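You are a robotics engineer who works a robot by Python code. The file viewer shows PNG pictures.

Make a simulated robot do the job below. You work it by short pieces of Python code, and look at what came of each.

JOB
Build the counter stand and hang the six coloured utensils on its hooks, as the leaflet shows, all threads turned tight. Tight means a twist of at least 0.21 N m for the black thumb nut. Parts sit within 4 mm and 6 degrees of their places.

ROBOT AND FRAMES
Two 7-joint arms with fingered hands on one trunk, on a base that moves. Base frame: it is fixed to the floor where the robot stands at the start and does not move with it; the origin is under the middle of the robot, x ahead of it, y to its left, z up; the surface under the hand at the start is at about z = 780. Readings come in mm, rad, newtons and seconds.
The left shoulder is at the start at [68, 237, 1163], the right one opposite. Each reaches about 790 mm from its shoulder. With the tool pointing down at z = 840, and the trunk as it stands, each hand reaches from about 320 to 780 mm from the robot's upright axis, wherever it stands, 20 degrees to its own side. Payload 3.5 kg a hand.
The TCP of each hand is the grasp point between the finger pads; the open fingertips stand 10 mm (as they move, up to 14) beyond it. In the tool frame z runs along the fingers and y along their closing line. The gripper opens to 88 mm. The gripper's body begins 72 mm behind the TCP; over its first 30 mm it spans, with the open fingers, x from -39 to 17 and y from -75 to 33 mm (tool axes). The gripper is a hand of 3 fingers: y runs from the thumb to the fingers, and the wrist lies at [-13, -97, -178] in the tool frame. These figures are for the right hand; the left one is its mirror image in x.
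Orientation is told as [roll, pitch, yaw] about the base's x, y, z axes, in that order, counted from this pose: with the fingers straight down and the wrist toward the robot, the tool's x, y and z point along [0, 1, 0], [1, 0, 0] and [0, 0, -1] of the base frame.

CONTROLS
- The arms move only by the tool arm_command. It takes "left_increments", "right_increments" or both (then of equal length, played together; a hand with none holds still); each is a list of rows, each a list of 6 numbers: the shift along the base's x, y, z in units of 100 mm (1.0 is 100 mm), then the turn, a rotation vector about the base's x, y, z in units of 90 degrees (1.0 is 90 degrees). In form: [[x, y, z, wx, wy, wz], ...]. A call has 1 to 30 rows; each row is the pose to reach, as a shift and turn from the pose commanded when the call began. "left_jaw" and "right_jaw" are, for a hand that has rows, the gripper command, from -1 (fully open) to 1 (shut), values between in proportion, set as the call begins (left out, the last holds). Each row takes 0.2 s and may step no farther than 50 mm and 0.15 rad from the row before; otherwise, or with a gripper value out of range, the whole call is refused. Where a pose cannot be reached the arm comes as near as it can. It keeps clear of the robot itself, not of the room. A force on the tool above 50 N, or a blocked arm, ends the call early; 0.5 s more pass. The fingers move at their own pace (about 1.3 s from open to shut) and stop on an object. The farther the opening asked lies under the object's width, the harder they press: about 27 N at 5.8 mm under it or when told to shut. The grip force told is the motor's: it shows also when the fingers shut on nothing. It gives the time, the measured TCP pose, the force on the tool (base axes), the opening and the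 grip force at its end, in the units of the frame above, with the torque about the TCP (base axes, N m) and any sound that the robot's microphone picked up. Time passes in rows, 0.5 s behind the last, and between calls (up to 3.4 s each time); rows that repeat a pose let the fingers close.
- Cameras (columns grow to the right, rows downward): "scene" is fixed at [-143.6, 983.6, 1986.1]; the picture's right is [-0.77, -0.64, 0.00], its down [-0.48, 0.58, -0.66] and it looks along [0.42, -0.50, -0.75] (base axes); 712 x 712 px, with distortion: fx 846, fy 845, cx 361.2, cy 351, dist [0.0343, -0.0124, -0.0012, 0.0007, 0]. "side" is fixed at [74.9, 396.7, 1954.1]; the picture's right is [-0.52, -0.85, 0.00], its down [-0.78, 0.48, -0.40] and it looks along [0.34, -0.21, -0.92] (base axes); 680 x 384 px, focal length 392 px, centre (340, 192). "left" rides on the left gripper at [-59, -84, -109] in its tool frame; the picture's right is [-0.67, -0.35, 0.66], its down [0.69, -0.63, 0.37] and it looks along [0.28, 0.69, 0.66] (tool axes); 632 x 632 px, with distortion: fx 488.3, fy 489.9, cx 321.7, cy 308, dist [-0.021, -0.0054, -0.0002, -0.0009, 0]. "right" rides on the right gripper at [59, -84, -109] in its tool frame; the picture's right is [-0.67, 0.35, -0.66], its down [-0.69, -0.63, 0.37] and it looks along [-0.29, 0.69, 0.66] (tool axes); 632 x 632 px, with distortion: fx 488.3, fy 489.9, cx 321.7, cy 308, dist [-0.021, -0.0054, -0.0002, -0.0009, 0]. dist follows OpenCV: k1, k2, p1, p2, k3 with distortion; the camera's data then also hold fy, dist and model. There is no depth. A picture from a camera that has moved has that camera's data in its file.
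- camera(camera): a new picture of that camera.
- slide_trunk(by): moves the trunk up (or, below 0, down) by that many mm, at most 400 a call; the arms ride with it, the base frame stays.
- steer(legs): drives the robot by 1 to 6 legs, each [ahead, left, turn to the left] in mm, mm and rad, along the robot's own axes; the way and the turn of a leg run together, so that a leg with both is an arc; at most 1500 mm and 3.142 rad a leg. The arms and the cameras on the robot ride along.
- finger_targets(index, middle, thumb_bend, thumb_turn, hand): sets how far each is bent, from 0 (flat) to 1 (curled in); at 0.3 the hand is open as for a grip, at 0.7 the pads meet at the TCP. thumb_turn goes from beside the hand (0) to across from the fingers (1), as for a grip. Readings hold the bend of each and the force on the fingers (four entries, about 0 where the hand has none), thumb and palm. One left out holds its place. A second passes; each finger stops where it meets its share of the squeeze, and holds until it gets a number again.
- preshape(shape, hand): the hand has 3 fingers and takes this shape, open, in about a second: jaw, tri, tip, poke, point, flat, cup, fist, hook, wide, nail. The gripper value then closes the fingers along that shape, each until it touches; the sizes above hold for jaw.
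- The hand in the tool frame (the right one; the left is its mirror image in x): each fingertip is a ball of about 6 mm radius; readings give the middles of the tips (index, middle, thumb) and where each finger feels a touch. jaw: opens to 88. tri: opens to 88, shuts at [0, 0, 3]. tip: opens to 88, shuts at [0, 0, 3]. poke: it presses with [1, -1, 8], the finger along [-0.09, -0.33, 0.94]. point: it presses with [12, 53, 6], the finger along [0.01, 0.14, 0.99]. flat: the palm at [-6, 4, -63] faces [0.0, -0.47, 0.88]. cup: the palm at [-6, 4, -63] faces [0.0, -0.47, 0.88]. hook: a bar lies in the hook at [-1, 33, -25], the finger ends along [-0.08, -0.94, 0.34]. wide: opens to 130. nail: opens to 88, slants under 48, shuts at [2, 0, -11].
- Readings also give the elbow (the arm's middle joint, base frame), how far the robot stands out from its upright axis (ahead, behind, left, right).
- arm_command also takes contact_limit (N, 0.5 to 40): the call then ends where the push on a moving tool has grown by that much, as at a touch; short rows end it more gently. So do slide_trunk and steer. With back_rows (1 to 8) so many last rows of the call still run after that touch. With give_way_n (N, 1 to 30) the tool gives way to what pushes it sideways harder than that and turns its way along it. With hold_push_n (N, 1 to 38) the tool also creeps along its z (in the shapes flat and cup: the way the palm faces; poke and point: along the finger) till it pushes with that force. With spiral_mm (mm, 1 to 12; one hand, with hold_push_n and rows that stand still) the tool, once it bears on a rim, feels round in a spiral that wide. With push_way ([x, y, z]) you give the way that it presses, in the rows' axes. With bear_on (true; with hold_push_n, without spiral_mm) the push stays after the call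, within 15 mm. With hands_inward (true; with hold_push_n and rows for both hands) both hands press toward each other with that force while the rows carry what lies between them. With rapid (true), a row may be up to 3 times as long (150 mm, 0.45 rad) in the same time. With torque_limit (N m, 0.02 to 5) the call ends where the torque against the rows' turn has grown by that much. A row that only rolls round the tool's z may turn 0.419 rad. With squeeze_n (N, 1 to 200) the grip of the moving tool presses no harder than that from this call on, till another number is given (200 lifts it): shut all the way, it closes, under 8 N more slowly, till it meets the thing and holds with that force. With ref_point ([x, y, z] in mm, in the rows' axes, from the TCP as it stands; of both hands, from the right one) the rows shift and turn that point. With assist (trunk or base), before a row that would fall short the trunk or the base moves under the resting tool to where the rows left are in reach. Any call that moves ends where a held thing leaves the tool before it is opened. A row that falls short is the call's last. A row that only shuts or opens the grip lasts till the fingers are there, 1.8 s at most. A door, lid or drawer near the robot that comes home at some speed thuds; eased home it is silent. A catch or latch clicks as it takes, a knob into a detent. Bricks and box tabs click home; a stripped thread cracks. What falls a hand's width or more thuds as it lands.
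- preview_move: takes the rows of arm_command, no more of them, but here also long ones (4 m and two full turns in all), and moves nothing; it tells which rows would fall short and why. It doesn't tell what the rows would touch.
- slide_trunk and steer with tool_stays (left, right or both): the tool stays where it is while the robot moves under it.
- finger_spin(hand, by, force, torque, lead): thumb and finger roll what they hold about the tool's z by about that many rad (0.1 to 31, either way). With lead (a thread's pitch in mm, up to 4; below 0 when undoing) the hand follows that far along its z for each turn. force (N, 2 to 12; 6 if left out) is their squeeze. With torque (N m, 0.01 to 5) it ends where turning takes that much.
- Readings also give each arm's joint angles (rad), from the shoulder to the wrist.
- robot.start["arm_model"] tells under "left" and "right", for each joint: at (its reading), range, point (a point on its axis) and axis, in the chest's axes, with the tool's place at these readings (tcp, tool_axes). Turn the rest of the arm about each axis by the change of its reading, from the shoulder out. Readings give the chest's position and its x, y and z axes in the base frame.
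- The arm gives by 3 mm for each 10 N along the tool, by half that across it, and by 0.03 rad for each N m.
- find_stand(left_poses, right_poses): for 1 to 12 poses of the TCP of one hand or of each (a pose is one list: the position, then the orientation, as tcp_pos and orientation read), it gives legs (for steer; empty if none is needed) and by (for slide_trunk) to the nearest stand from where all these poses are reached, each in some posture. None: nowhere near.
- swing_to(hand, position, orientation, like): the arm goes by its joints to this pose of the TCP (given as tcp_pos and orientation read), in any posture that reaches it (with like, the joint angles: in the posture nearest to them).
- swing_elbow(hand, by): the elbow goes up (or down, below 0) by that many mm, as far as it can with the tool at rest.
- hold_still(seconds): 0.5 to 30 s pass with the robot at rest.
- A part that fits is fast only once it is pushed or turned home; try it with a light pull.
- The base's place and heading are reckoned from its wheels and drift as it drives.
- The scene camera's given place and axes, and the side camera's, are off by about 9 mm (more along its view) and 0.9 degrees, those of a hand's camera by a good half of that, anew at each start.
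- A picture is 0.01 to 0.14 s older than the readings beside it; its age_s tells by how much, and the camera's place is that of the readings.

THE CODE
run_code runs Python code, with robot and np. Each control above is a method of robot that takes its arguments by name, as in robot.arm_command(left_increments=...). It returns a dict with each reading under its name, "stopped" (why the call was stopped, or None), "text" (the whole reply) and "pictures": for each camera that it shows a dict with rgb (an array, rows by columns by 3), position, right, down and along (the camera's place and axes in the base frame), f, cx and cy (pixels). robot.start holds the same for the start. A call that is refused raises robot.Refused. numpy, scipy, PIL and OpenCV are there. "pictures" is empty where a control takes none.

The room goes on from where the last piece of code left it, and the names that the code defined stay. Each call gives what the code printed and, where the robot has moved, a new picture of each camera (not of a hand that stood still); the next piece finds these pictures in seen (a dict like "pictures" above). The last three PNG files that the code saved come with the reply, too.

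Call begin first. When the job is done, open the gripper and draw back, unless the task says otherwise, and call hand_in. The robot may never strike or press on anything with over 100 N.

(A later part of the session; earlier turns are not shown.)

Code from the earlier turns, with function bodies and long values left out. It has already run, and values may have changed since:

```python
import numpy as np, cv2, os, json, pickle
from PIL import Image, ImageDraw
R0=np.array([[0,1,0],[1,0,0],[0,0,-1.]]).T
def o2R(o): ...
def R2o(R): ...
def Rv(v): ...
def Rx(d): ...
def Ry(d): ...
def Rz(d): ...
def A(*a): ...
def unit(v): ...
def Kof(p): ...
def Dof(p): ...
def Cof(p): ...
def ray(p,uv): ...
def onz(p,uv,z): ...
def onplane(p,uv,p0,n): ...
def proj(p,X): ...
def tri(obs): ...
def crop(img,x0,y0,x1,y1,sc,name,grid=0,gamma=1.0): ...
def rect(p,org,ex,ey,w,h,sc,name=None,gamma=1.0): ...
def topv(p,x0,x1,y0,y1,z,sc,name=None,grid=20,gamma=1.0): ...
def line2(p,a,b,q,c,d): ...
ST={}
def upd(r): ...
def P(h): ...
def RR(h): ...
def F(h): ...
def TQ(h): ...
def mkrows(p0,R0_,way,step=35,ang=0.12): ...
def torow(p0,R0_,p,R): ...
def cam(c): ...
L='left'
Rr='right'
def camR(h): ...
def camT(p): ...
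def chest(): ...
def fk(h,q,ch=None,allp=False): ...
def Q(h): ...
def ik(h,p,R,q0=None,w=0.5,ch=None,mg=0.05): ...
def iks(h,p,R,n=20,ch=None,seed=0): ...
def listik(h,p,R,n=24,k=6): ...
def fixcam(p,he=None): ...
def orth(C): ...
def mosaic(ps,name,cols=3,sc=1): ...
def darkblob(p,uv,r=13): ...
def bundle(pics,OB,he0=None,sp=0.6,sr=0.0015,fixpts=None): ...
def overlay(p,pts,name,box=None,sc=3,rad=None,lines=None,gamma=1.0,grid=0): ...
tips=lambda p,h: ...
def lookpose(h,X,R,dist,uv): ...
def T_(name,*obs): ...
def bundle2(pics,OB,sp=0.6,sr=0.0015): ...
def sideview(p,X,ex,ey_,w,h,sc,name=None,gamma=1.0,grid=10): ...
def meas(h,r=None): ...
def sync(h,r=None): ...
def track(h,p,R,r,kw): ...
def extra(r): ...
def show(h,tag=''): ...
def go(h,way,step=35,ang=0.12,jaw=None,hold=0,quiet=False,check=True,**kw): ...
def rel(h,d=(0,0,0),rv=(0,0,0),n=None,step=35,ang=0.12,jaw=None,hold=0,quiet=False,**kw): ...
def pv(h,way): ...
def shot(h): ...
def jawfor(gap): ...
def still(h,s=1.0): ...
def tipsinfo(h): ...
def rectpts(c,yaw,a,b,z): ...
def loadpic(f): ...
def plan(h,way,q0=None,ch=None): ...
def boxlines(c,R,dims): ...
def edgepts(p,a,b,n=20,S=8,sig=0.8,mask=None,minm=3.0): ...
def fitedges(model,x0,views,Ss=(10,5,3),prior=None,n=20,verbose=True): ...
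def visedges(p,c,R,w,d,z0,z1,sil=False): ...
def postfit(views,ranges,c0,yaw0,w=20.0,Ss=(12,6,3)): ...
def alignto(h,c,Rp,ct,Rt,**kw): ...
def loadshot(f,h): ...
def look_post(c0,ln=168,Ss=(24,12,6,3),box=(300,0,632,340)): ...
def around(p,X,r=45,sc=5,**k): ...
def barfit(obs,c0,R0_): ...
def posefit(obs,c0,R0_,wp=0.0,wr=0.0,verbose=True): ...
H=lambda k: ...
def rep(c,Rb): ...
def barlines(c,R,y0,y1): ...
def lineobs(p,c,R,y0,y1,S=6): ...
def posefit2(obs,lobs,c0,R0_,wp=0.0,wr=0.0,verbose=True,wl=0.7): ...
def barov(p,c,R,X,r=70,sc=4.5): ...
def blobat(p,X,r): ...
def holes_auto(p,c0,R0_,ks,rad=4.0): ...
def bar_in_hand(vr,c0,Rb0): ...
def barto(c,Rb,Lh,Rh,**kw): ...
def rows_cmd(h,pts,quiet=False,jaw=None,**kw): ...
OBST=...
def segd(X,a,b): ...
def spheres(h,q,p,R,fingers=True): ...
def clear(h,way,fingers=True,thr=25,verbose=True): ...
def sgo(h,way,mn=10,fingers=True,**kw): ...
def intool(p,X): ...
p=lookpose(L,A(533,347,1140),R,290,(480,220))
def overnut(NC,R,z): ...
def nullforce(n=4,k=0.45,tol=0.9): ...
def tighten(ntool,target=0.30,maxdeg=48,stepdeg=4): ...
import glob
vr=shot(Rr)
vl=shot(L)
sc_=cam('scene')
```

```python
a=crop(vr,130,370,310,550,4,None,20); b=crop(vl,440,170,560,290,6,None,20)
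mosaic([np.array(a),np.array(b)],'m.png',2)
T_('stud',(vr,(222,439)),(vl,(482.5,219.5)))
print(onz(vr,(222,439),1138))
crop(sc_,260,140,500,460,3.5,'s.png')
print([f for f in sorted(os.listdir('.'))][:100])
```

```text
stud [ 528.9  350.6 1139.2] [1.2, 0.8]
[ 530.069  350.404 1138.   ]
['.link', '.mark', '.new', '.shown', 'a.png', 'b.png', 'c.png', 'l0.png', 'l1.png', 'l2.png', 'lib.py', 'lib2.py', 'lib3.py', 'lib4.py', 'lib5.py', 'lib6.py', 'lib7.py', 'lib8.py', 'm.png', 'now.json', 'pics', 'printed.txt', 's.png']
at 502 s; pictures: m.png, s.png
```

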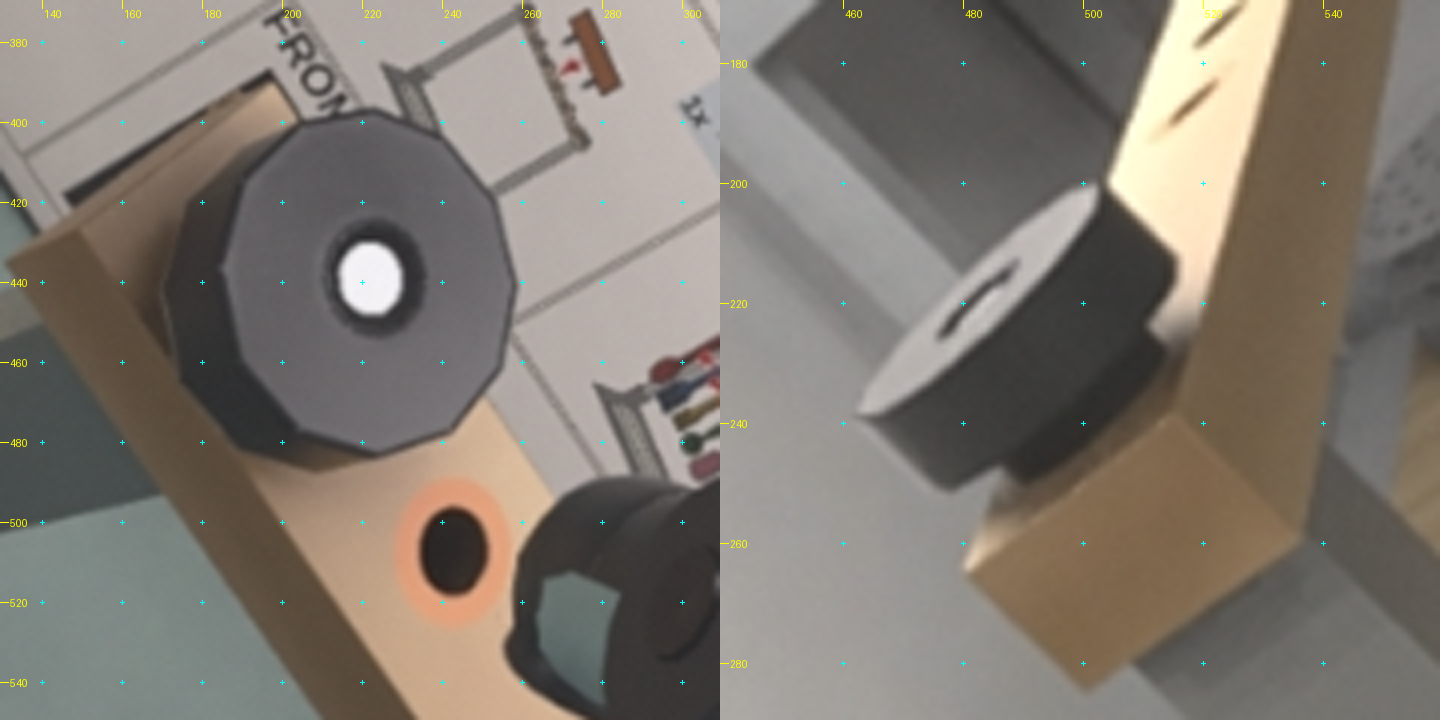

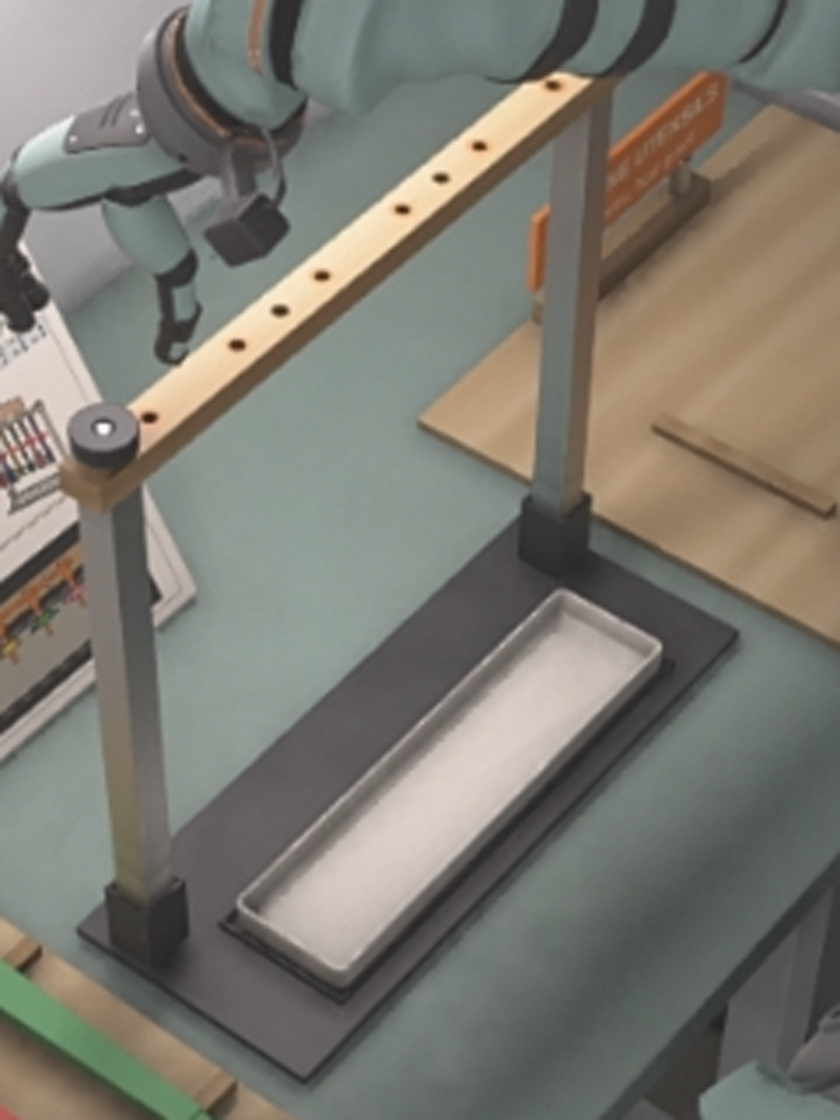

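```python
fl=sorted(glob.glob('pics/*scene*')); print(len(fl), fl[:3], fl[-25:])
```

```text
174 ['pics/000_scene.json', 'pics/000_scene.png', 'pics/001_scene.json'] ['pics/432_scene.png', 'pics/437_scene.json', 'pics/437_scene.png', 'pics/441_scene.json', 'pics/441_scene.png', 'pics/445_scene.json', 'pics/445_scene.png', 'pics/449_scene.json', 'pics/449_scene.png', 'pics/453_scene.json', 'pics/453_scene.png', 'pics/465_scene.json', 'pics/465_scene.png', 'pics/476_scene.json', 'pics/476_scene.png', 'pics/481_scene.json', 'pics/481_scene.png', 'pics/486_scene.json', 'pics/486_scene.png', 'pics/496_scene.json', 'pics/496_scene.png', 'pics/504_scene.json', 'pics/504_scene.png', 'pics/507_scene.json', 'pics/507_scene.png']
at 502 s; pictures: none, as the robot has not moved
```

```python
fl=sorted(glob.glob('pics/*scene.png'))
def shift(a,b,x,y,r=12):
    A_=cv2.cvtColor(a,cv2.COLOR_RGB2GRAY).astype(np.float32); B_=cv2.cvtColor(b,cv2.COLOR_RGB2GRAY).astype(np.float32)
    t=cv2.resize(A_[y-r:y+r,x-r:x+r],None,fx=8,fy=8,interpolation=cv2.INTER_CUBIC); s=cv2.resize(B_[y-r-6:y+r+6,x-r-6:x+r+6],None,fx=8,fy=8,interpolation=cv2.INTER_CUBIC)
    m=cv2.matchTemplate(s,t,cv2.TM_CCOEFF_NORMED); _,mx,_,l=cv2.minMaxLoc(m)
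    return ((l[0]-48)/8,(l[1]-48)/8,round(mx,2))
pts={'baseFL':(347,446),'baseBL':(286,405),'baseFR':(468,322),'sockL':(302,398),'sockR':(418,286),'barL':(286,280),'hole':(340,229),'trayL':(357,417)}
for f in fl[-10:]:
    im=np.array(Image.open(f).convert('RGB'))
    print(f,{k:shift(im,sc_['rgb'],*v,r=9) for k,v in pts.items()})
for d in [A(1,0,0),A(0,1,0),A(0,0,1)]: print(d,proj(sc_,A(533,348,830)+d)-proj(sc_,A(533,348,830)),proj(sc_,A(533,348,1120)+d)-proj(sc_,A(533,348,1120)))
```

```text
pics/445_scene.png {'baseFL': (1.5, 1.0, 1.0), 'baseBL': (1.0, 1.5, 1.0), 'baseFR': (0.125, 0.125, 1.0), 'sockL': (1.25, 1.25, 0.99), 'sockR': (-0.125, 0.125, 0.99), 'barL': (1.125, 0.625, 0.94), 'hole': (1.0, 0.875, 0.48), 'trayL': (1.25, 1.0, 0.99)}
pics/449_scene.png {'baseFL': (1.5, 1.0, 1.0), 'baseBL': (1.0, 1.5, 1.0), 'baseFR': (0.0, 0.0, 1.0), 'sockL': (1.375, 1.25, 0.99), 'sockR': (-0.125, 0.125, 0.99), 'barL': (1.625, 0.625, 0.94), 'hole': (1.0, 0.875, 0.55), 'trayL': (1.25, 1.0, 0.99)}
pics/453_scene.png {'baseFL': (1.5, 1.0, 1.0), 'baseBL': (1.125, 1.5, 0.99), 'baseFR': (0.125, 0.125, 1.0), 'sockL': (1.25, 1.25, 0.99), 'sockR': (-0.125, 0.25, 0.99), 'barL': (1.125, 0.5, 0.94), 'hole': (0.875, 0.75, 0.56), 'trayL': (1.375, 0.875, 0.99)}
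pics/465_scene.png {'baseFL': (1.5, 1.0, 1.0), 'baseBL': (1.125, 1.5, 1.0), 'baseFR': (0.125, 0.0, 1.0), 'sockL': (1.25, 1.25, 0.99), 'sockR': (-0.125, 0.25, 0.99), 'barL': (1.25, 0.625, 0.89), 'hole': (-0.75, 4.0, 0.47), 'trayL': (1.25, 1.0, 0.99)}
pics/476_scene.png {'baseFL': (1.5, 1.0, 0.99), 'baseBL': (1.0, 1.5, 1.0), 'baseFR': (0.125, 0.0, 1.0), 'sockL': (1.25, 1.375, 0.99), 'sockR': (-0.25, 0.25, 0.98), 'barL': (0.5, 1.0, 0.91), 'hole': (-0.75, 1.125, 0.95), 'trayL': (1.25, 0.875, 0.99)}
pics/481_scene.png {'baseFL': (1.5, 1.0, 1.0), 'baseBL': (1.0, 1.5, 1.0), 'baseFR': (0.125, 0.0, 1.0), 'sockL': (1.375, 1.25, 0.99), 'sockR': (-0.25, 0.25, 0.98), 'barL': (1.875, 0.625, 0.93), 'hole': (0.0, 0.375, 0.95), 'trayL': (1.25, 0.875, 0.99)}
pics/486_scene.png {'baseFL': (1.5, 1.0, 0.99), 'baseBL': (1.0, 1.625, 1.0), 'baseFR': (0.0, 0.0, 1.0), 'sockL': (0.75, 1.625, 0.98), 'sockR': (-0.375, 0.375, 0.98), 'barL': (-4.875, 3.625, 0.93), 'hole': (-6.0, 2.0, 0.96), 'trayL': (1.25, 0.875, 0.99)}
pics/496_scene.png {'baseFL': (1.5, 1.0, 0.99), 'baseBL': (1.0, 1.375, 1.0), 'baseFR': (0.0, 0.0, 1.0), 'sockL': (1.0, 1.375, 0.99), 'sockR': (-0.25, 0.25, 0.98), 'barL': (-3.5, 2.75, 0.94), 'hole': (-4.0, 2.25, 0.99), 'trayL': (1.25, 0.875, 0.99)}
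pics/504_scene.png {'baseFL': (0.0, 0.0, 1.0), 'baseBL': (0.0, 0.0, 1.0), 'baseFR': (0.0, 0.0, 1.0), 'sockL': (0.0, 0.0, 1.0), 'sockR': (0.0, 0.0, 1.0), 'barL': (0.0, 0.0, 1.0), 'hole': (0.0, 0.0, 1.0), 'trayL': (0.0, 0.0, 1.0)}
pics/507_scene.png {'baseFL': (0.0, 0.0, 1.0), 'baseBL': (0.0, 0.0, 1.0), 'baseFR': (0.0, 0.0, 1.0), 'sockL': (0.0, 0.0, 1.0), 'sockR': (0.0, 0.0, 1.0), 'barL': (0.0, 0.0, 1.0), 'hole': (0.0, 0.0, 1.0), 'trayL': (0.0, 0.0, 1.0)}
[1. 0. 0.] [-0.421 -0.287] [-0.491 -0.297]
[0. 1. 0.] [-0.389  0.343] [-0.462  0.355]
[0. 0. 1.] [-0.033 -0.357] [-0.045 -0.493]
at 502 s; pictures: none, as the robot has not moved
```

```python
OBST['postL']=(A(529.5,349.5,790),A(529.5,350,1140),15); OBST['bar']=(A(529,364,1116),A(545,-10,1116),15)
BV=[vr]
for y,yaw in [(220,19),(90,19),(5,19)]:
    x=529.5+(350-y)*0.044
    sgo(Rr,(A(x,y,1195),Rz(yaw)@R0),hold=1)
    BV.append(shot(Rr))
mosaic(BV,'m.png',2)
```

```text
R t 503.3 p [ 533.3  220.2 1196.7] est [ 534.7  220.  1195.4] o [-0.1 -0.3 19.1] F [-0.5 -0.5  0.1] T [-0.02  0.02 -0.01] gap 49.3 gf 0.1 el [ 361.  -72. 1257.] 
 R t 504.8 p [ 538.2   89.2 1192.6] est [ 540.3   89.8 1194.4] o [-0.1 -0.1 19.1] F [-0.2  0.1 -1. ] T [-0.01  0.01  0.  ] gap 49.3 gf 0.1 el [ 333. -180. 1240.] 
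 R t 506.0 p [ 543.8    5.5 1197.4] est [ 544.5    5.1 1195.6] o [-0.1 -0.1 19.1] F [ 0.9 -0.1 -0.9] T [0.01 0.   0.02] gap 49.3 gf 0.0 el [ 303. -232. 1229.]
at 506 s; pictures: scene, right, side, m.png
```

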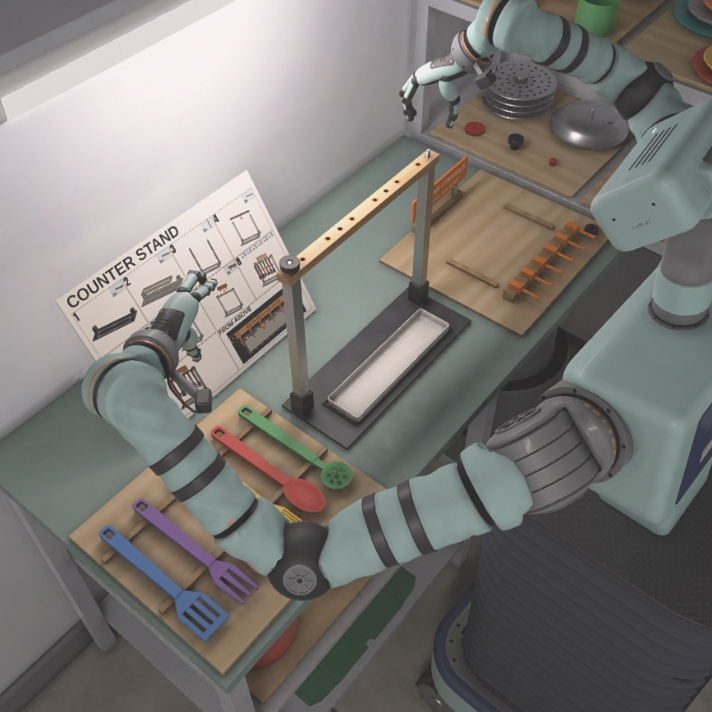

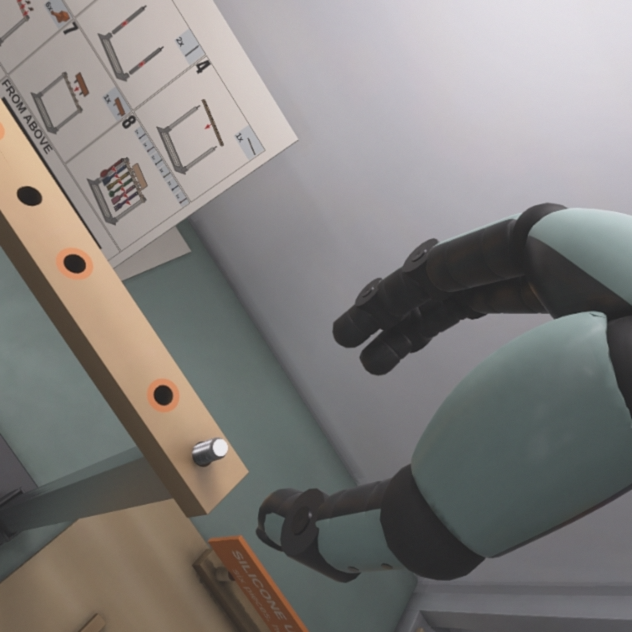

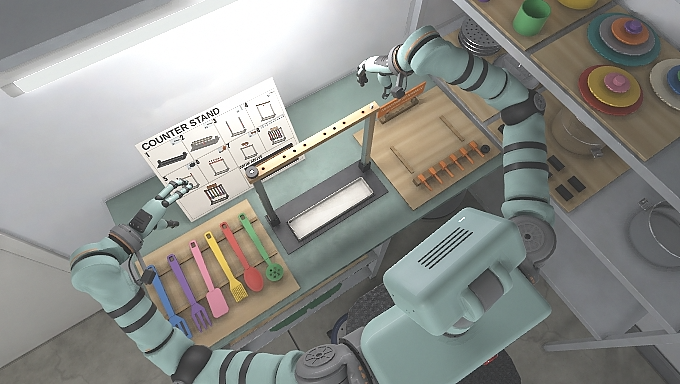

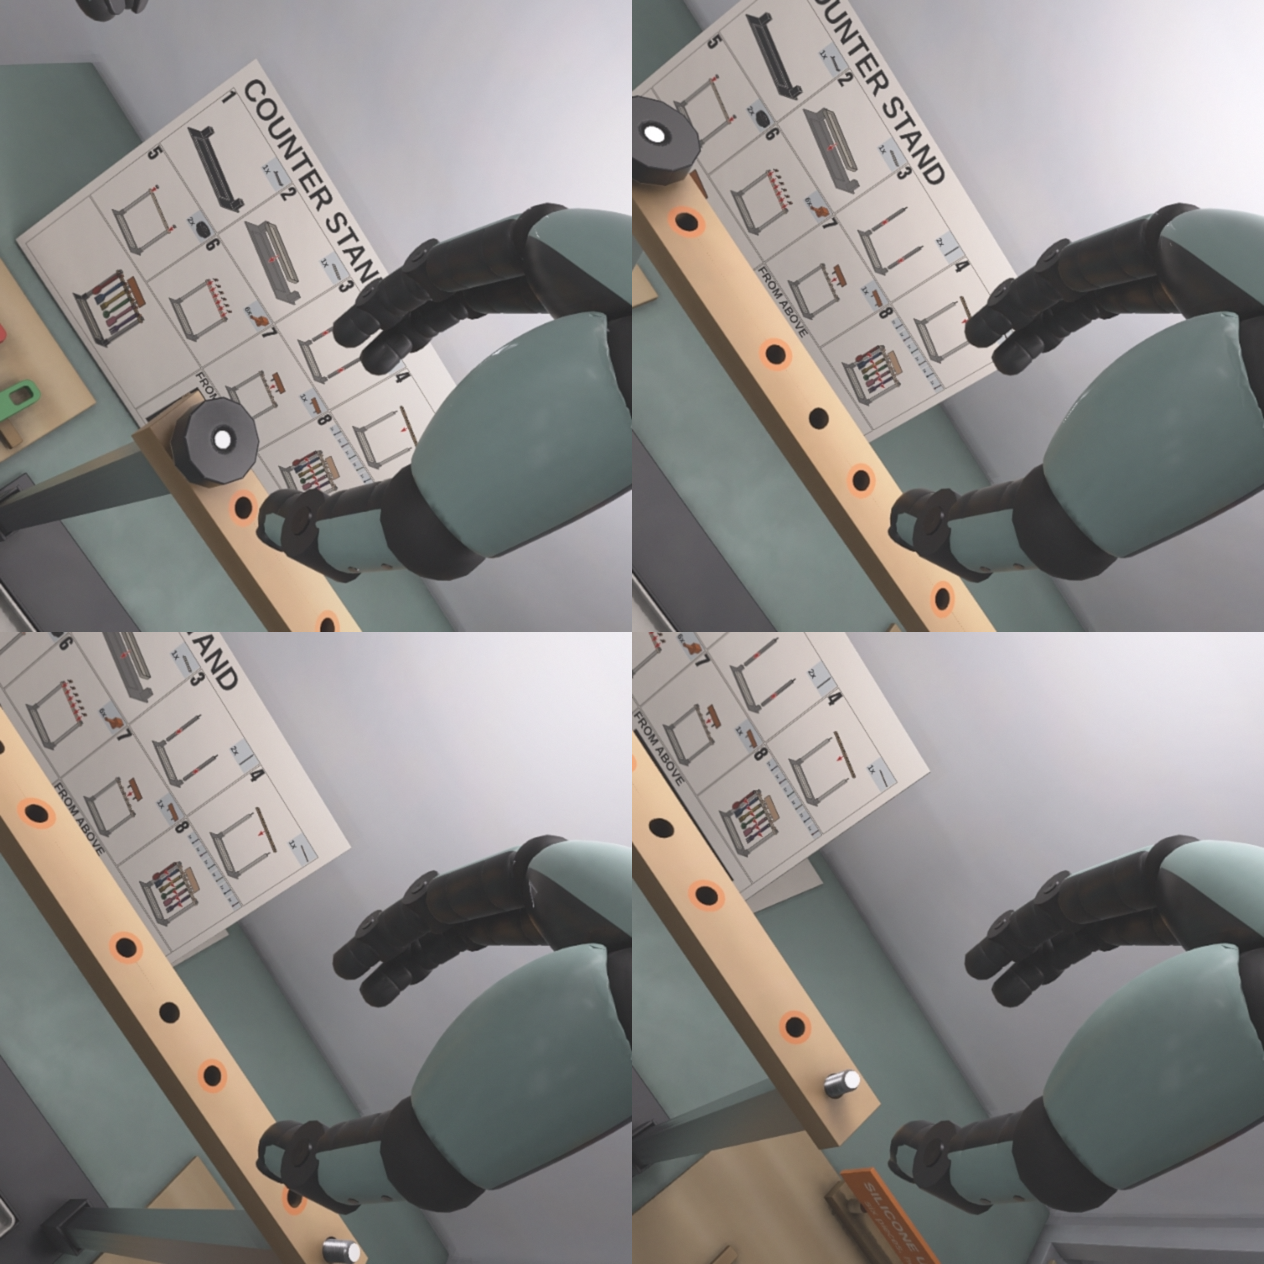

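```python
obs={0:[(145,(243,508))],1:[(145,(54,222)),(87,(143,354)),(58,(186,418)),(29,(229,480)),(-29,(310,599))],
 2:[(29,(36,181)),(-29,(126,315)),(-58,(169,380)),(-87,(212,443))],3:[(-58,(29,196)),(-87,(74,264)),(-145,(163,395))]}
byk={}
for i,l in obs.items():
    for k,uv in l:
        u=darkblob(BV[i],uv,13); u=np.array(u[:2],float) if not isinstance(u[0],(tuple,list,np.ndarray)) else np.array(u[0],float)
        byk.setdefault(k,[]).append((BV[i],u)); print(i,k,u.round(1),onz(BV[i],u,1123.6).round(1))
for k,l in byk.items():
    if len(l)>1: T_(str(k),*l)
T_('studR',(BV[2],(353,619)),(BV[3],(219.5,448)))
print(onz(BV[3],(219.5,448),1138),onz(BV[1],(22,133.5),1138))
```

```text
0 145 [242.9 507.4] [ 531.1  322.7 1123.6]
1 145 [ 54.2 221.5] [ 532.4  321.9 1123.6]
1 87 [143.3 354. ] [ 534.8  263.8 1123.6]
1 58 [186.3 418.2] [ 535.9  234.7 1123.6]
1 29 [228.9 480.1] [ 537.3  205.6 1123.6]
1 -29 [310.  598.6] [ 539.6  147.5 1123.6]
2 29 [ 36.2 181.1] [ 538.2  207.  1123.6]
2 -29 [125.7 315.3] [ 540.6  148.9 1123.6]
2 -58 [169.  380.2] [ 541.7  119.8 1123.6]
2 -87 [212.  443.3] [ 543.    90.7 1123.6]
3 -58 [ 29.  195.6] [ 539.5  119.2 1123.6]
3 -87 [ 74.3 263.3] [ 540.7   90.3 1123.6]
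3 -145 [162.9 394.8] [ 543.    32.3 1123.6]
145 [ 532.4  322.3 1122.5] [1.5, 1.6]
29 [ 536.8  206.1 1125.3] [1.2, 1.2]
-29 [ 539.   148.5 1125.4] [1.2, 1.3]
-58 [ 540.8  119.8 1123.2] [2.7, 2.8]
-87 [ 542.    90.7 1123.3] [2.8, 2.9]
studR [ 545.6    5.4 1135.6] [3.2, 3.3]
[ 542.814    5.926 1138.   ] [ 531.351  349.422 1138.   ]
at 506 s; pictures: none, as the robot has not moved
```

```python
BC=A(537.8,177.3,1123.6); BYAW=2.3
def HB(k): return BC+Rz(BYAW)@A(0,k,0)
print([HB(k).round(1) for k in(171.8,145,-145,-171.8)])
way=[(A(530,-70,1195),Rz(0)@R0),(A(470,-200,1050),Rz(-20)@R0),(A(420,-320,900),Rz(-25)@R0),(A(390,-365,870),Rz(-25)@R0),(A(386.5,-378,802),Rz(-25)@R0)]
plan(Rr,way); print(clear(Rr,way,thr=60)); print(pv(Rr,way))
crop(cam('side'),420,0,680,260,4,'s.png')
```

```text
[array([ 530.9,  349. , 1123.6]), array([ 532. ,  322.2, 1123.6]), array([ 543.6,   32.4, 1123.6]), array([ 544.7,    5.6, 1123.6])]
[ 530.  -70. 1195.] [ 1.51  1.26 -0.75  1.78  1.97 -1.96  1.46] err 0.0 el [ 263. -273. 1240.] wr [ 433.  -83. 1373.]
[ 470. -200. 1050.] [ 0.96  1.7  -0.73  2.1   1.61 -1.47  1.58] err 0.0 el [ 138. -341. 1230.] wr [ 375. -179. 1228.]
[ 420. -320.  900.] [ 0.54  1.84 -0.95  1.98  1.04 -0.76  1.56] err 0.0 el [  93. -348. 1235.] wr [ 327. -291. 1078.]
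[ 390. -365.  870.] [ 0.43  1.88 -1.02  1.89  0.87 -0.52  1.56] err 0.0 el [  84. -348. 1240.] wr [ 297. -336. 1048.]
[ 386. -378.  802.] [ 0.34  1.7  -1.01  1.74  0.65 -0.48  1.65] err 0.0 el [  93. -355. 1186.] wr [ 293. -349.  980.]
   clear right {'postR': (37, 'tip', [541.0, -14.0, 1195.0]), 'bar': (58, 'tip', [541.0, -14.0, 1195.0]), 'shelf': (12, 'fing', [386.0, -378.0, 802.0]), 'table': (27, 'palm', [386.0, -378.0, 802.0])}
12
every row is in reach
right fingertips at the last pose, as now bent (base frame): [[418.0, -387.0, 799.0], [412.0, -400.0, 799.0], [359.0, -365.0, 800.0]]
at 506 s; pictures: scene, side, s.png
```

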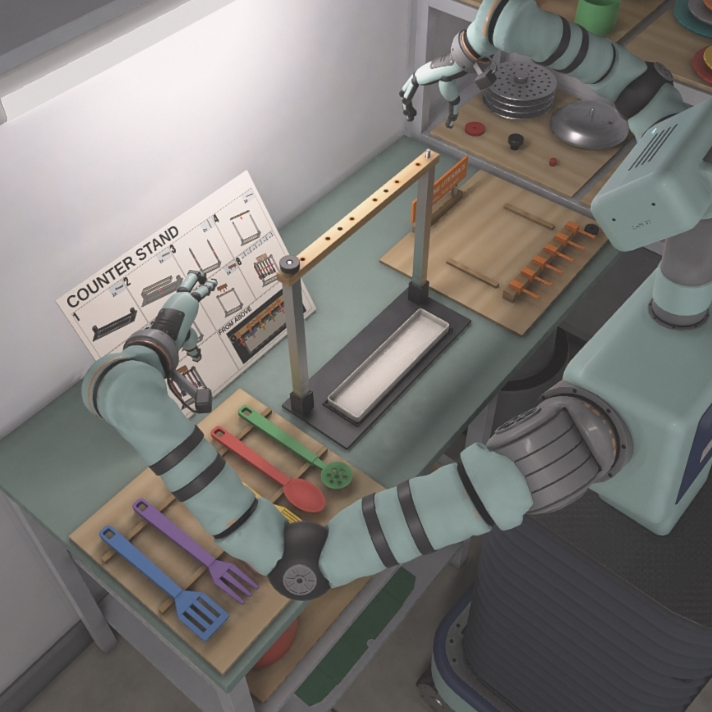

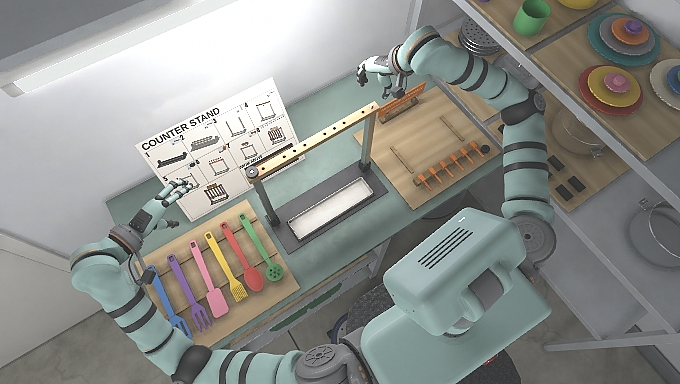

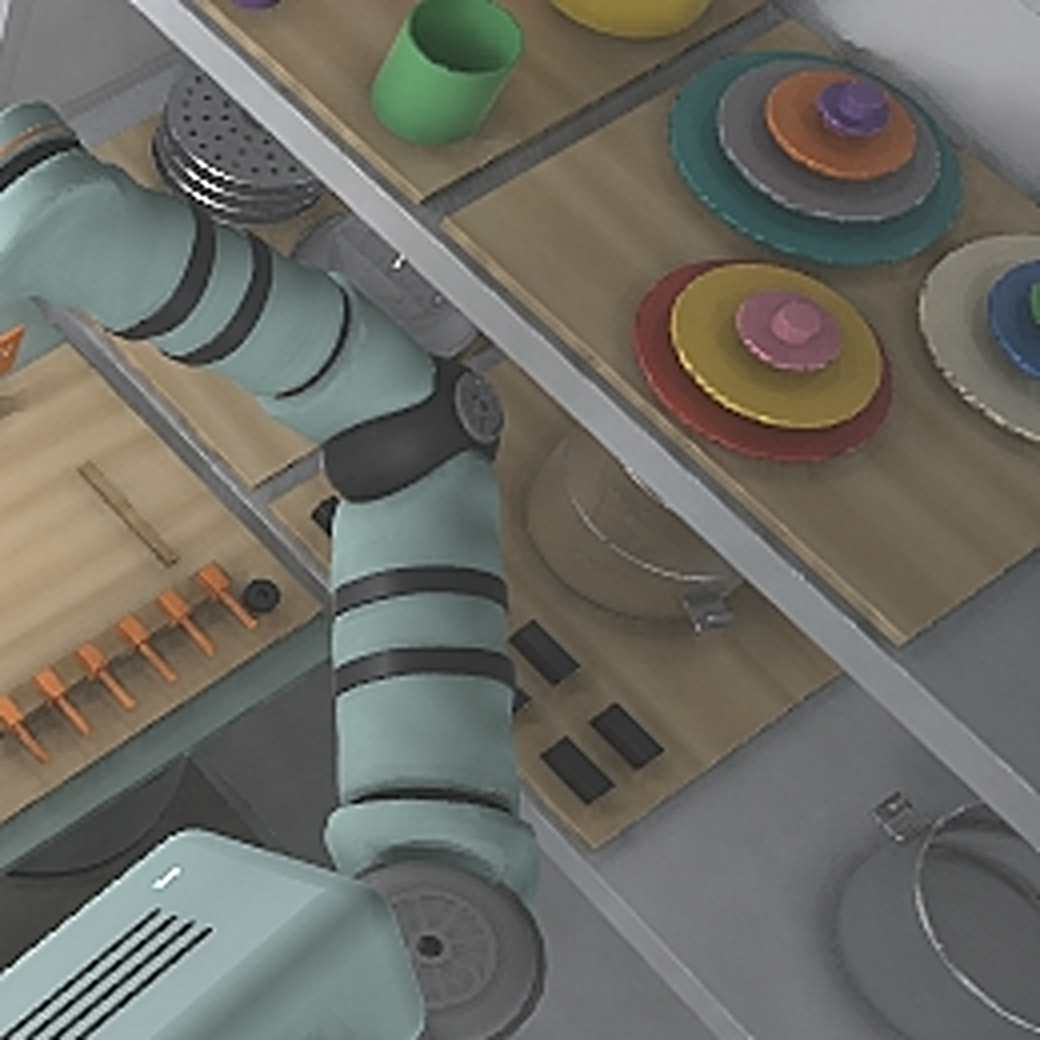

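```python
r=upd(robot.preshape(shape='tip',hand=Rr)); sync(Rr)
sgo(Rr,[(A(530,-70,1195),Rz(0)@R0),(A(480,-170,1070),Rz(-20)@R0)],jaw=jawfor(44))
r=upd(robot.swing_elbow(hand=Rr,by=50)); sync(Rr); show(Rr); extra(r)
way=[(A(420,-320,900),Rz(-25)@R0),(A(390,-365,870),Rz(-25)@R0),(A(386.5,-378,802),Rz(-25)@R0)]
plan(Rr,way)
```

```text
R t 509.7 p [ 481.5 -171.7 1069. ] est [ 480.4 -170.4 1069.8] o [  0.1  -0.1 -20.1] F [0.  0.1 0.4] T [-0.02  0.01  0.02] gap 43.1 gf 0.1 el [ 165. -334. 1222.] 
 R t 510.9 p [ 482.  -171.3 1068.6] est [ 482.  -171.3 1068.6] o [  0.2   0.  -20.2] F [ 0.5 -0.1  0.2] T [ 0.04  0.03 -0.03] gap 43.1 gf 0.1 el [ 158. -328. 1262.] 
[ 420. -320.  900.] [ 1.09  1.85 -1.54  1.99  0.99 -0.73  1.6 ] err 0.0 el [ 101. -346. 1246.] wr [ 327. -291. 1078.]
[ 390. -365.  870.] [ 0.99  1.88 -1.6   1.9   0.8  -0.51  1.61] err 0.0 el [  89. -347. 1246.] wr [ 297. -336. 1048.]
[ 386. -378.  802.] [ 0.8   1.73 -1.56  1.75  0.46 -0.43  1.89] err 0.0 el [ 114. -351. 1205.] wr [ 293. -349.  980.]
at 511 s; pictures: scene, right, side
```

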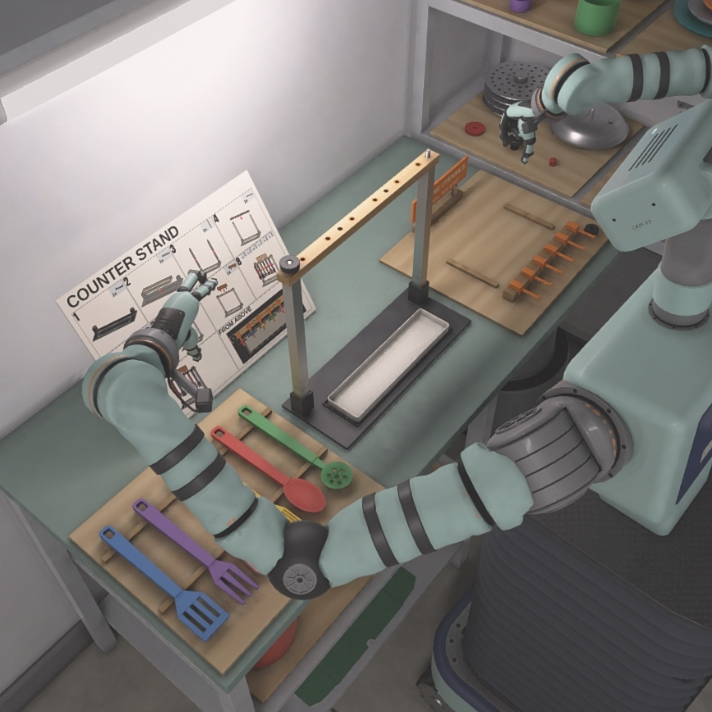

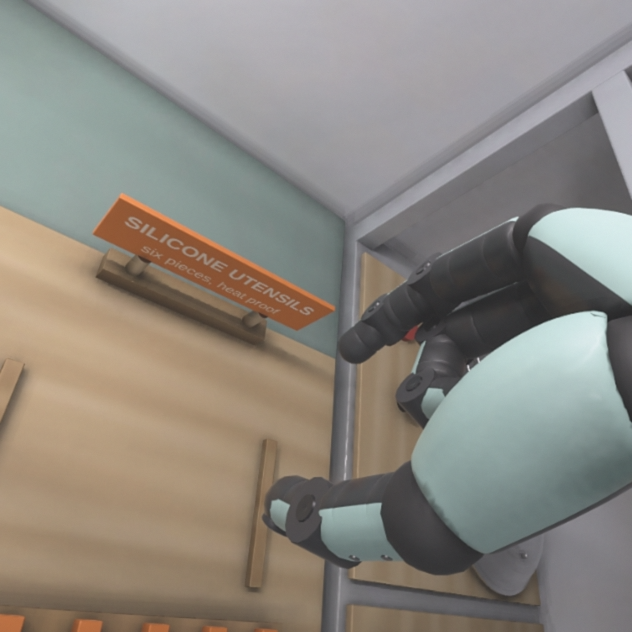

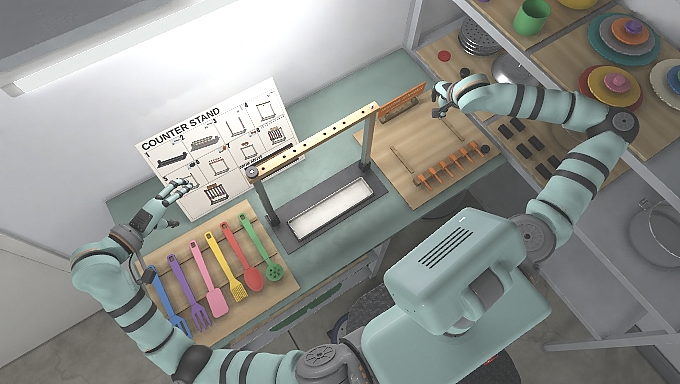

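```python
sgo(Rr,(A(410,-290,900),Rz(-25)@R0),hold=1)
N2=[shot(Rr)]
sgo(Rr,(A(385,-335,865),Rz(-25)@R0),step=20,hold=1); N2.append(shot(Rr))
sgo(Rr,(A(386,-372,850),Rz(-25)@R0),step=15,hold=1); N2.append(shot(Rr))
mosaic(N2,'m.png',2)
```

```text
R t 513.3 p [ 409.2 -289.3  899.1] est [ 409.8 -289.8  899.8] o [ -0.1   0.  -25. ] F [-0.5 -0.8 -0.5] T [0.04 0.01 0.01] gap 43.1 gf 0.1 el [  98. -348. 1250.] 
   clear right {'shelf': (24, 'uarm', [385.0, -335.0, 865.0])}
 R t 514.5 p [ 385.7 -335.4  865.5] est [ 385.2 -335.1  865.1] o [  0.   0. -25.] F [ 0.7 -0.5  0.6] T [ 0.04 -0.01  0.01] gap 43.1 gf 0.1 el [  91. -349. 1244.] 
   clear right {'shelf': (19, 'wrist', [386.0, -372.0, 850.0])}
 R t 515.5 p [ 386.8 -372.1  850.5] est [ 386.2 -372.   850.1] o [  0.   0. -25.] F [0.5 0.4 0.9] T [0.02 0.01 0.01] gap 43.1 gf 0.0 el [  91. -350. 1239.]
at 516 s; pictures: scene, right, side, m.png
```

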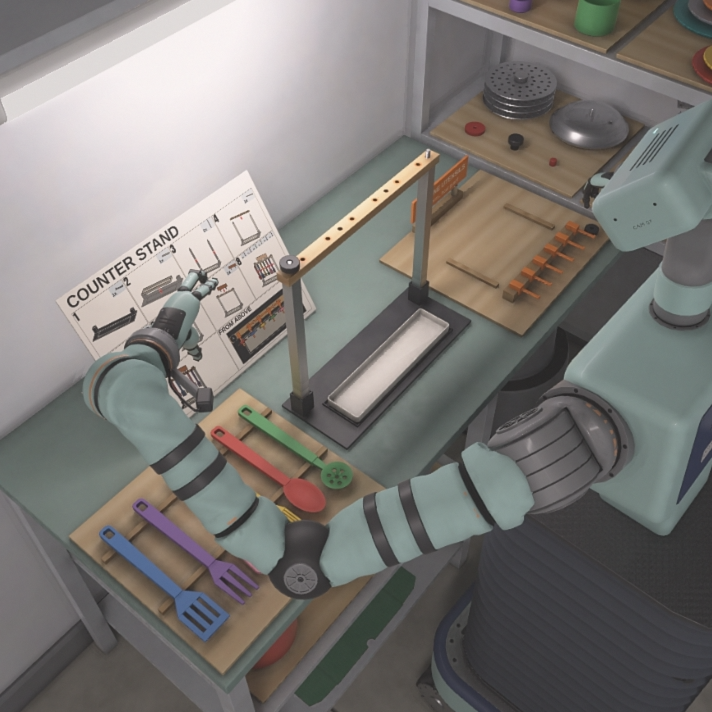

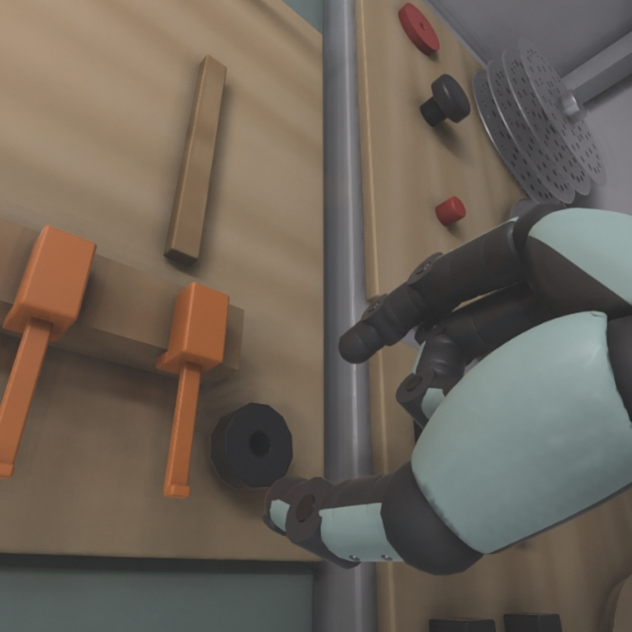

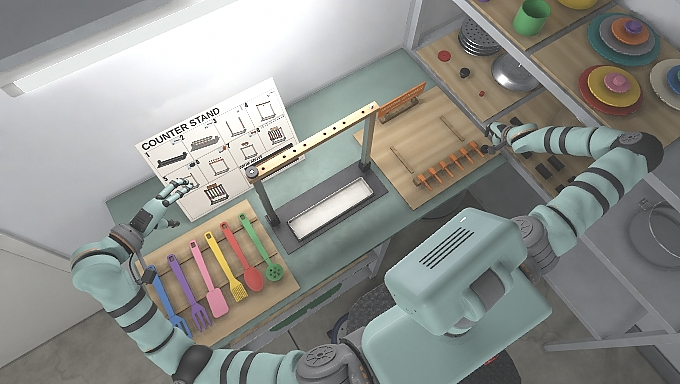

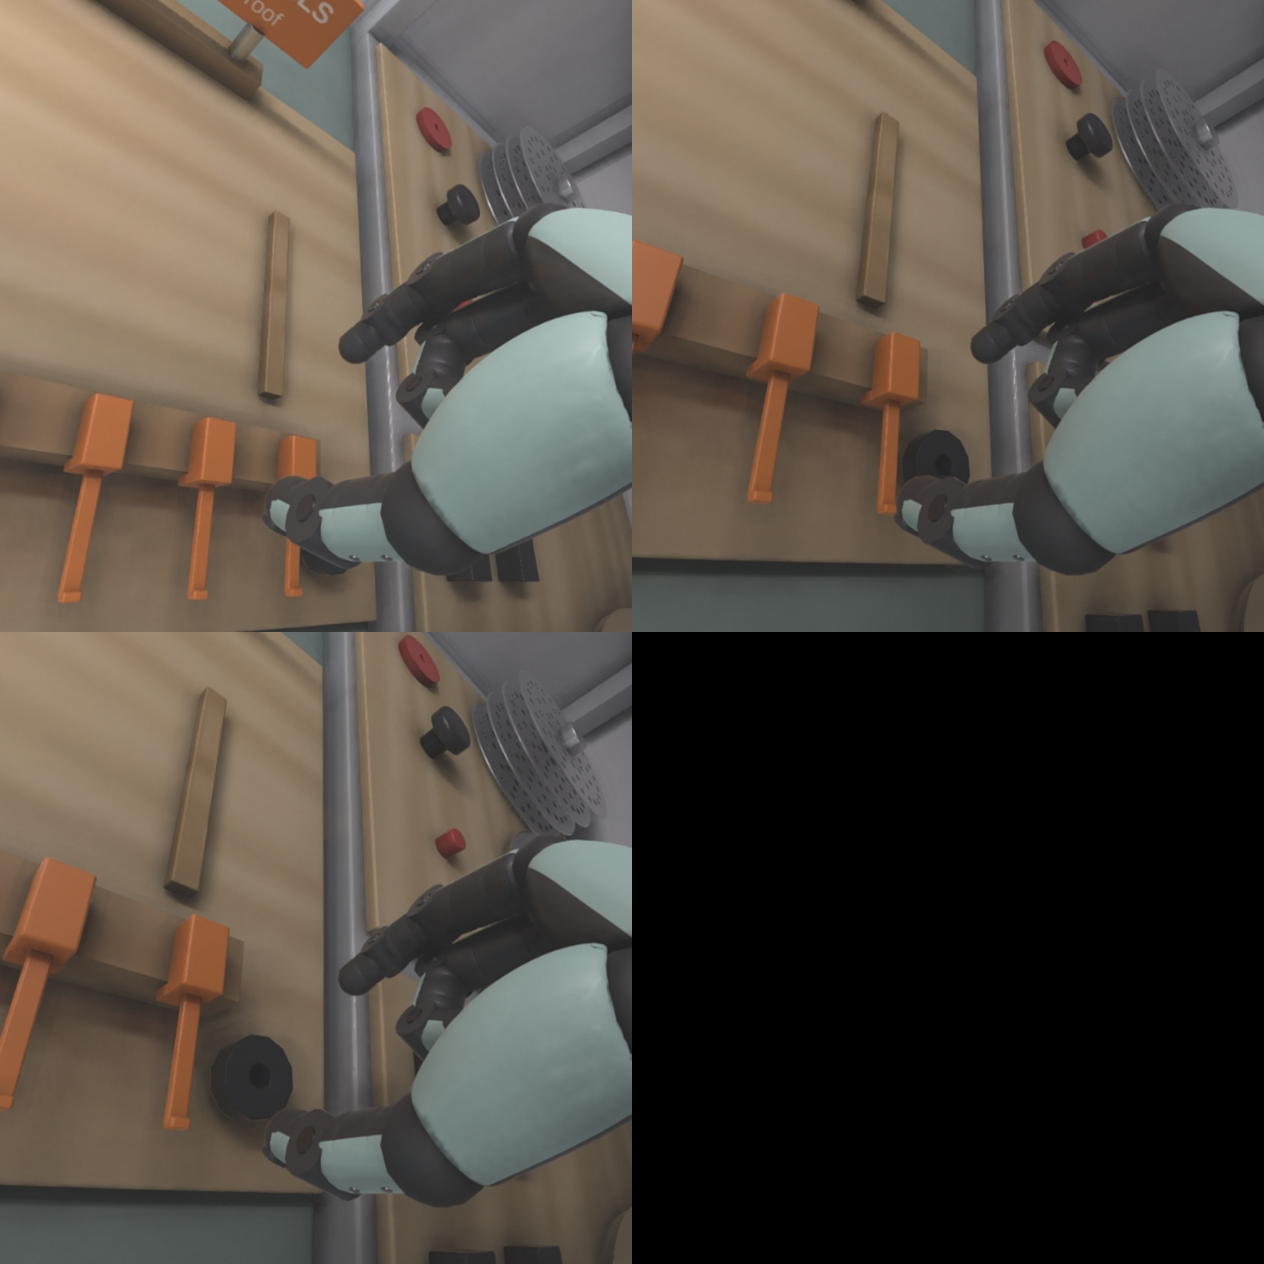

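```python
a=topv(N2[2],355,435,-410,-330,804,10,None,10,0.55); b=topv(N2[1],355,435,-410,-330,804,10,None,10,0.55)
mosaic([np.array(a),np.array(b)],'m.png',2); tipsinfo(Rr)
```

```text
tips [[0.3, 27.8, 2.9], [-7.1, -3.4, -39.1], [0.1, -28.7, 1.8]] ff [0.0, 0.1, 0.0, 0.0, 0.0, 0.1] bend [0.5, 0.93, 0.5, 1.0]
at 516 s; pictures: m.png
```

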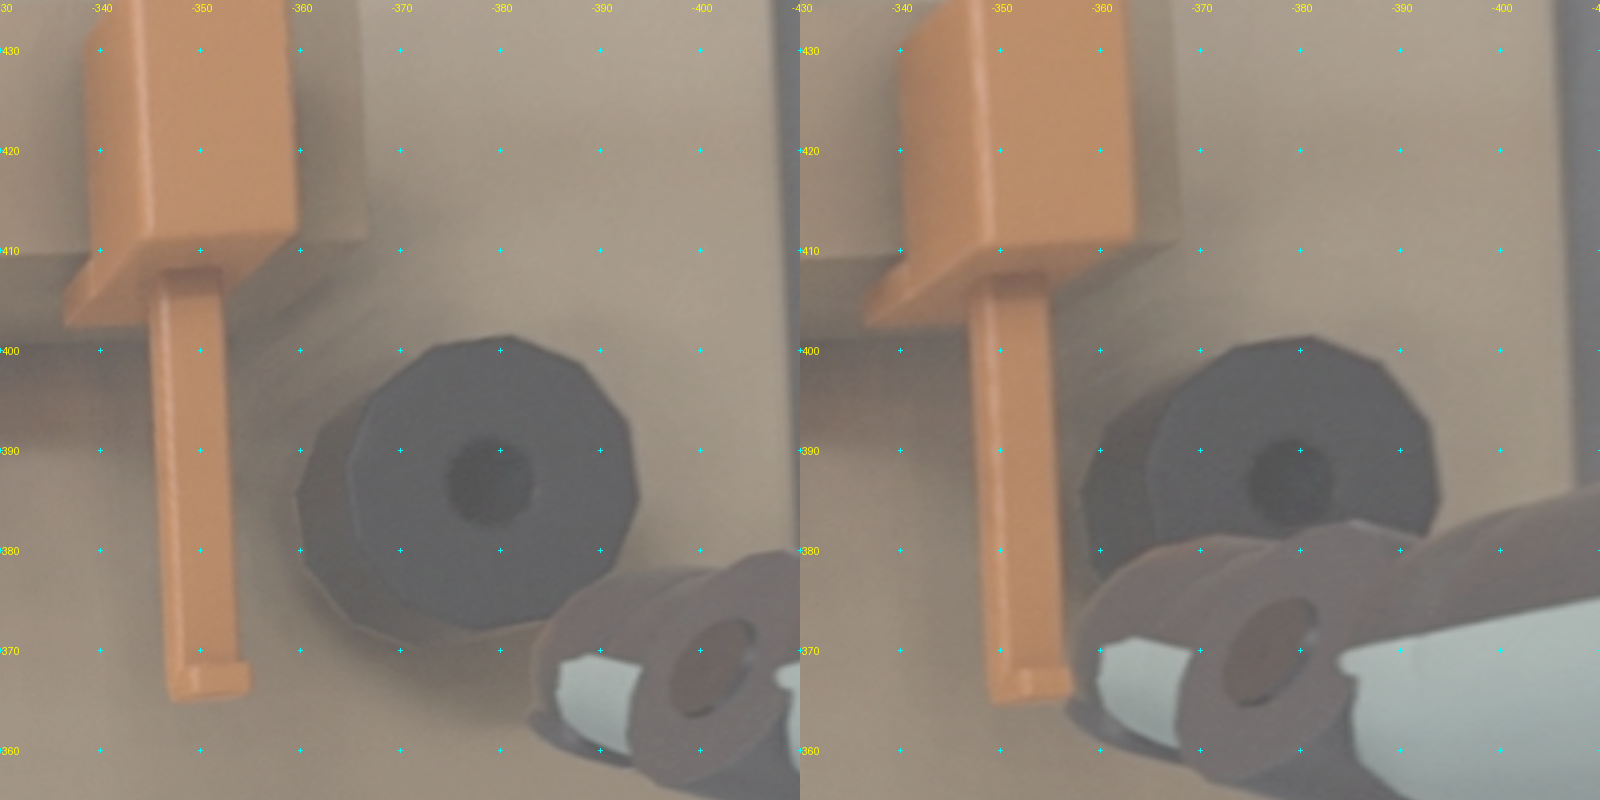

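```python
Rn=Rz(-22)@R0
sgo(Rr,(A(386.7,-379.2,822),Rn),step=12,hold=1,mn=5)
p=shot(Rr); print(onz(p,darkblob(p,proj(p,A(386.7,-379.2,804)),9)[:2],804))
a=topv(p,355,435,-410,-330,804,10,None,10,0.55)
r=sgo(Rr,(A(386.7,-379.2,802),Rn),step=5,hold=1,mn=5,contact_limit=4)
p2=shot(Rr); b=topv(p2,355,435,-410,-330,804,10,None,10,0.55)
mosaic([np.array(a),np.array(b)],'m.png',2)
```

```text
clear right {'shelf': (7, 'wrist', [387.0, -379.0, 822.0])}
 R t 516.7 p [ 386.2 -377.7  821.8] est [ 386.6 -378.8  822. ] o [  0.1   0.2 -22.2] F [ 0.4 -0.1 -0.6] T [0.02 0.01 0.02] gap 43.1 gf 0.1 el [ 103. -353. 1223.] 
Traceback (most recent call last):
  File "code116", line 3, in <module>
    p=shot(Rr); print(onz(p,darkblob(p,proj(p,A(386.7,-379.2,804)),9)[:2],804))
                      ~~~^^^^^^^^^^^^^^^^^^^^^^^^^^^^^^^^^^^^^^^^^^^^^^^^^^^^^
ValueError: setting an array element with a sequence. The requested array has an inhomogeneous shape after 1 dimensions. The detected shape was (2,) + inhomogeneous part.
at 517 s; pictures: scene, right, side
```

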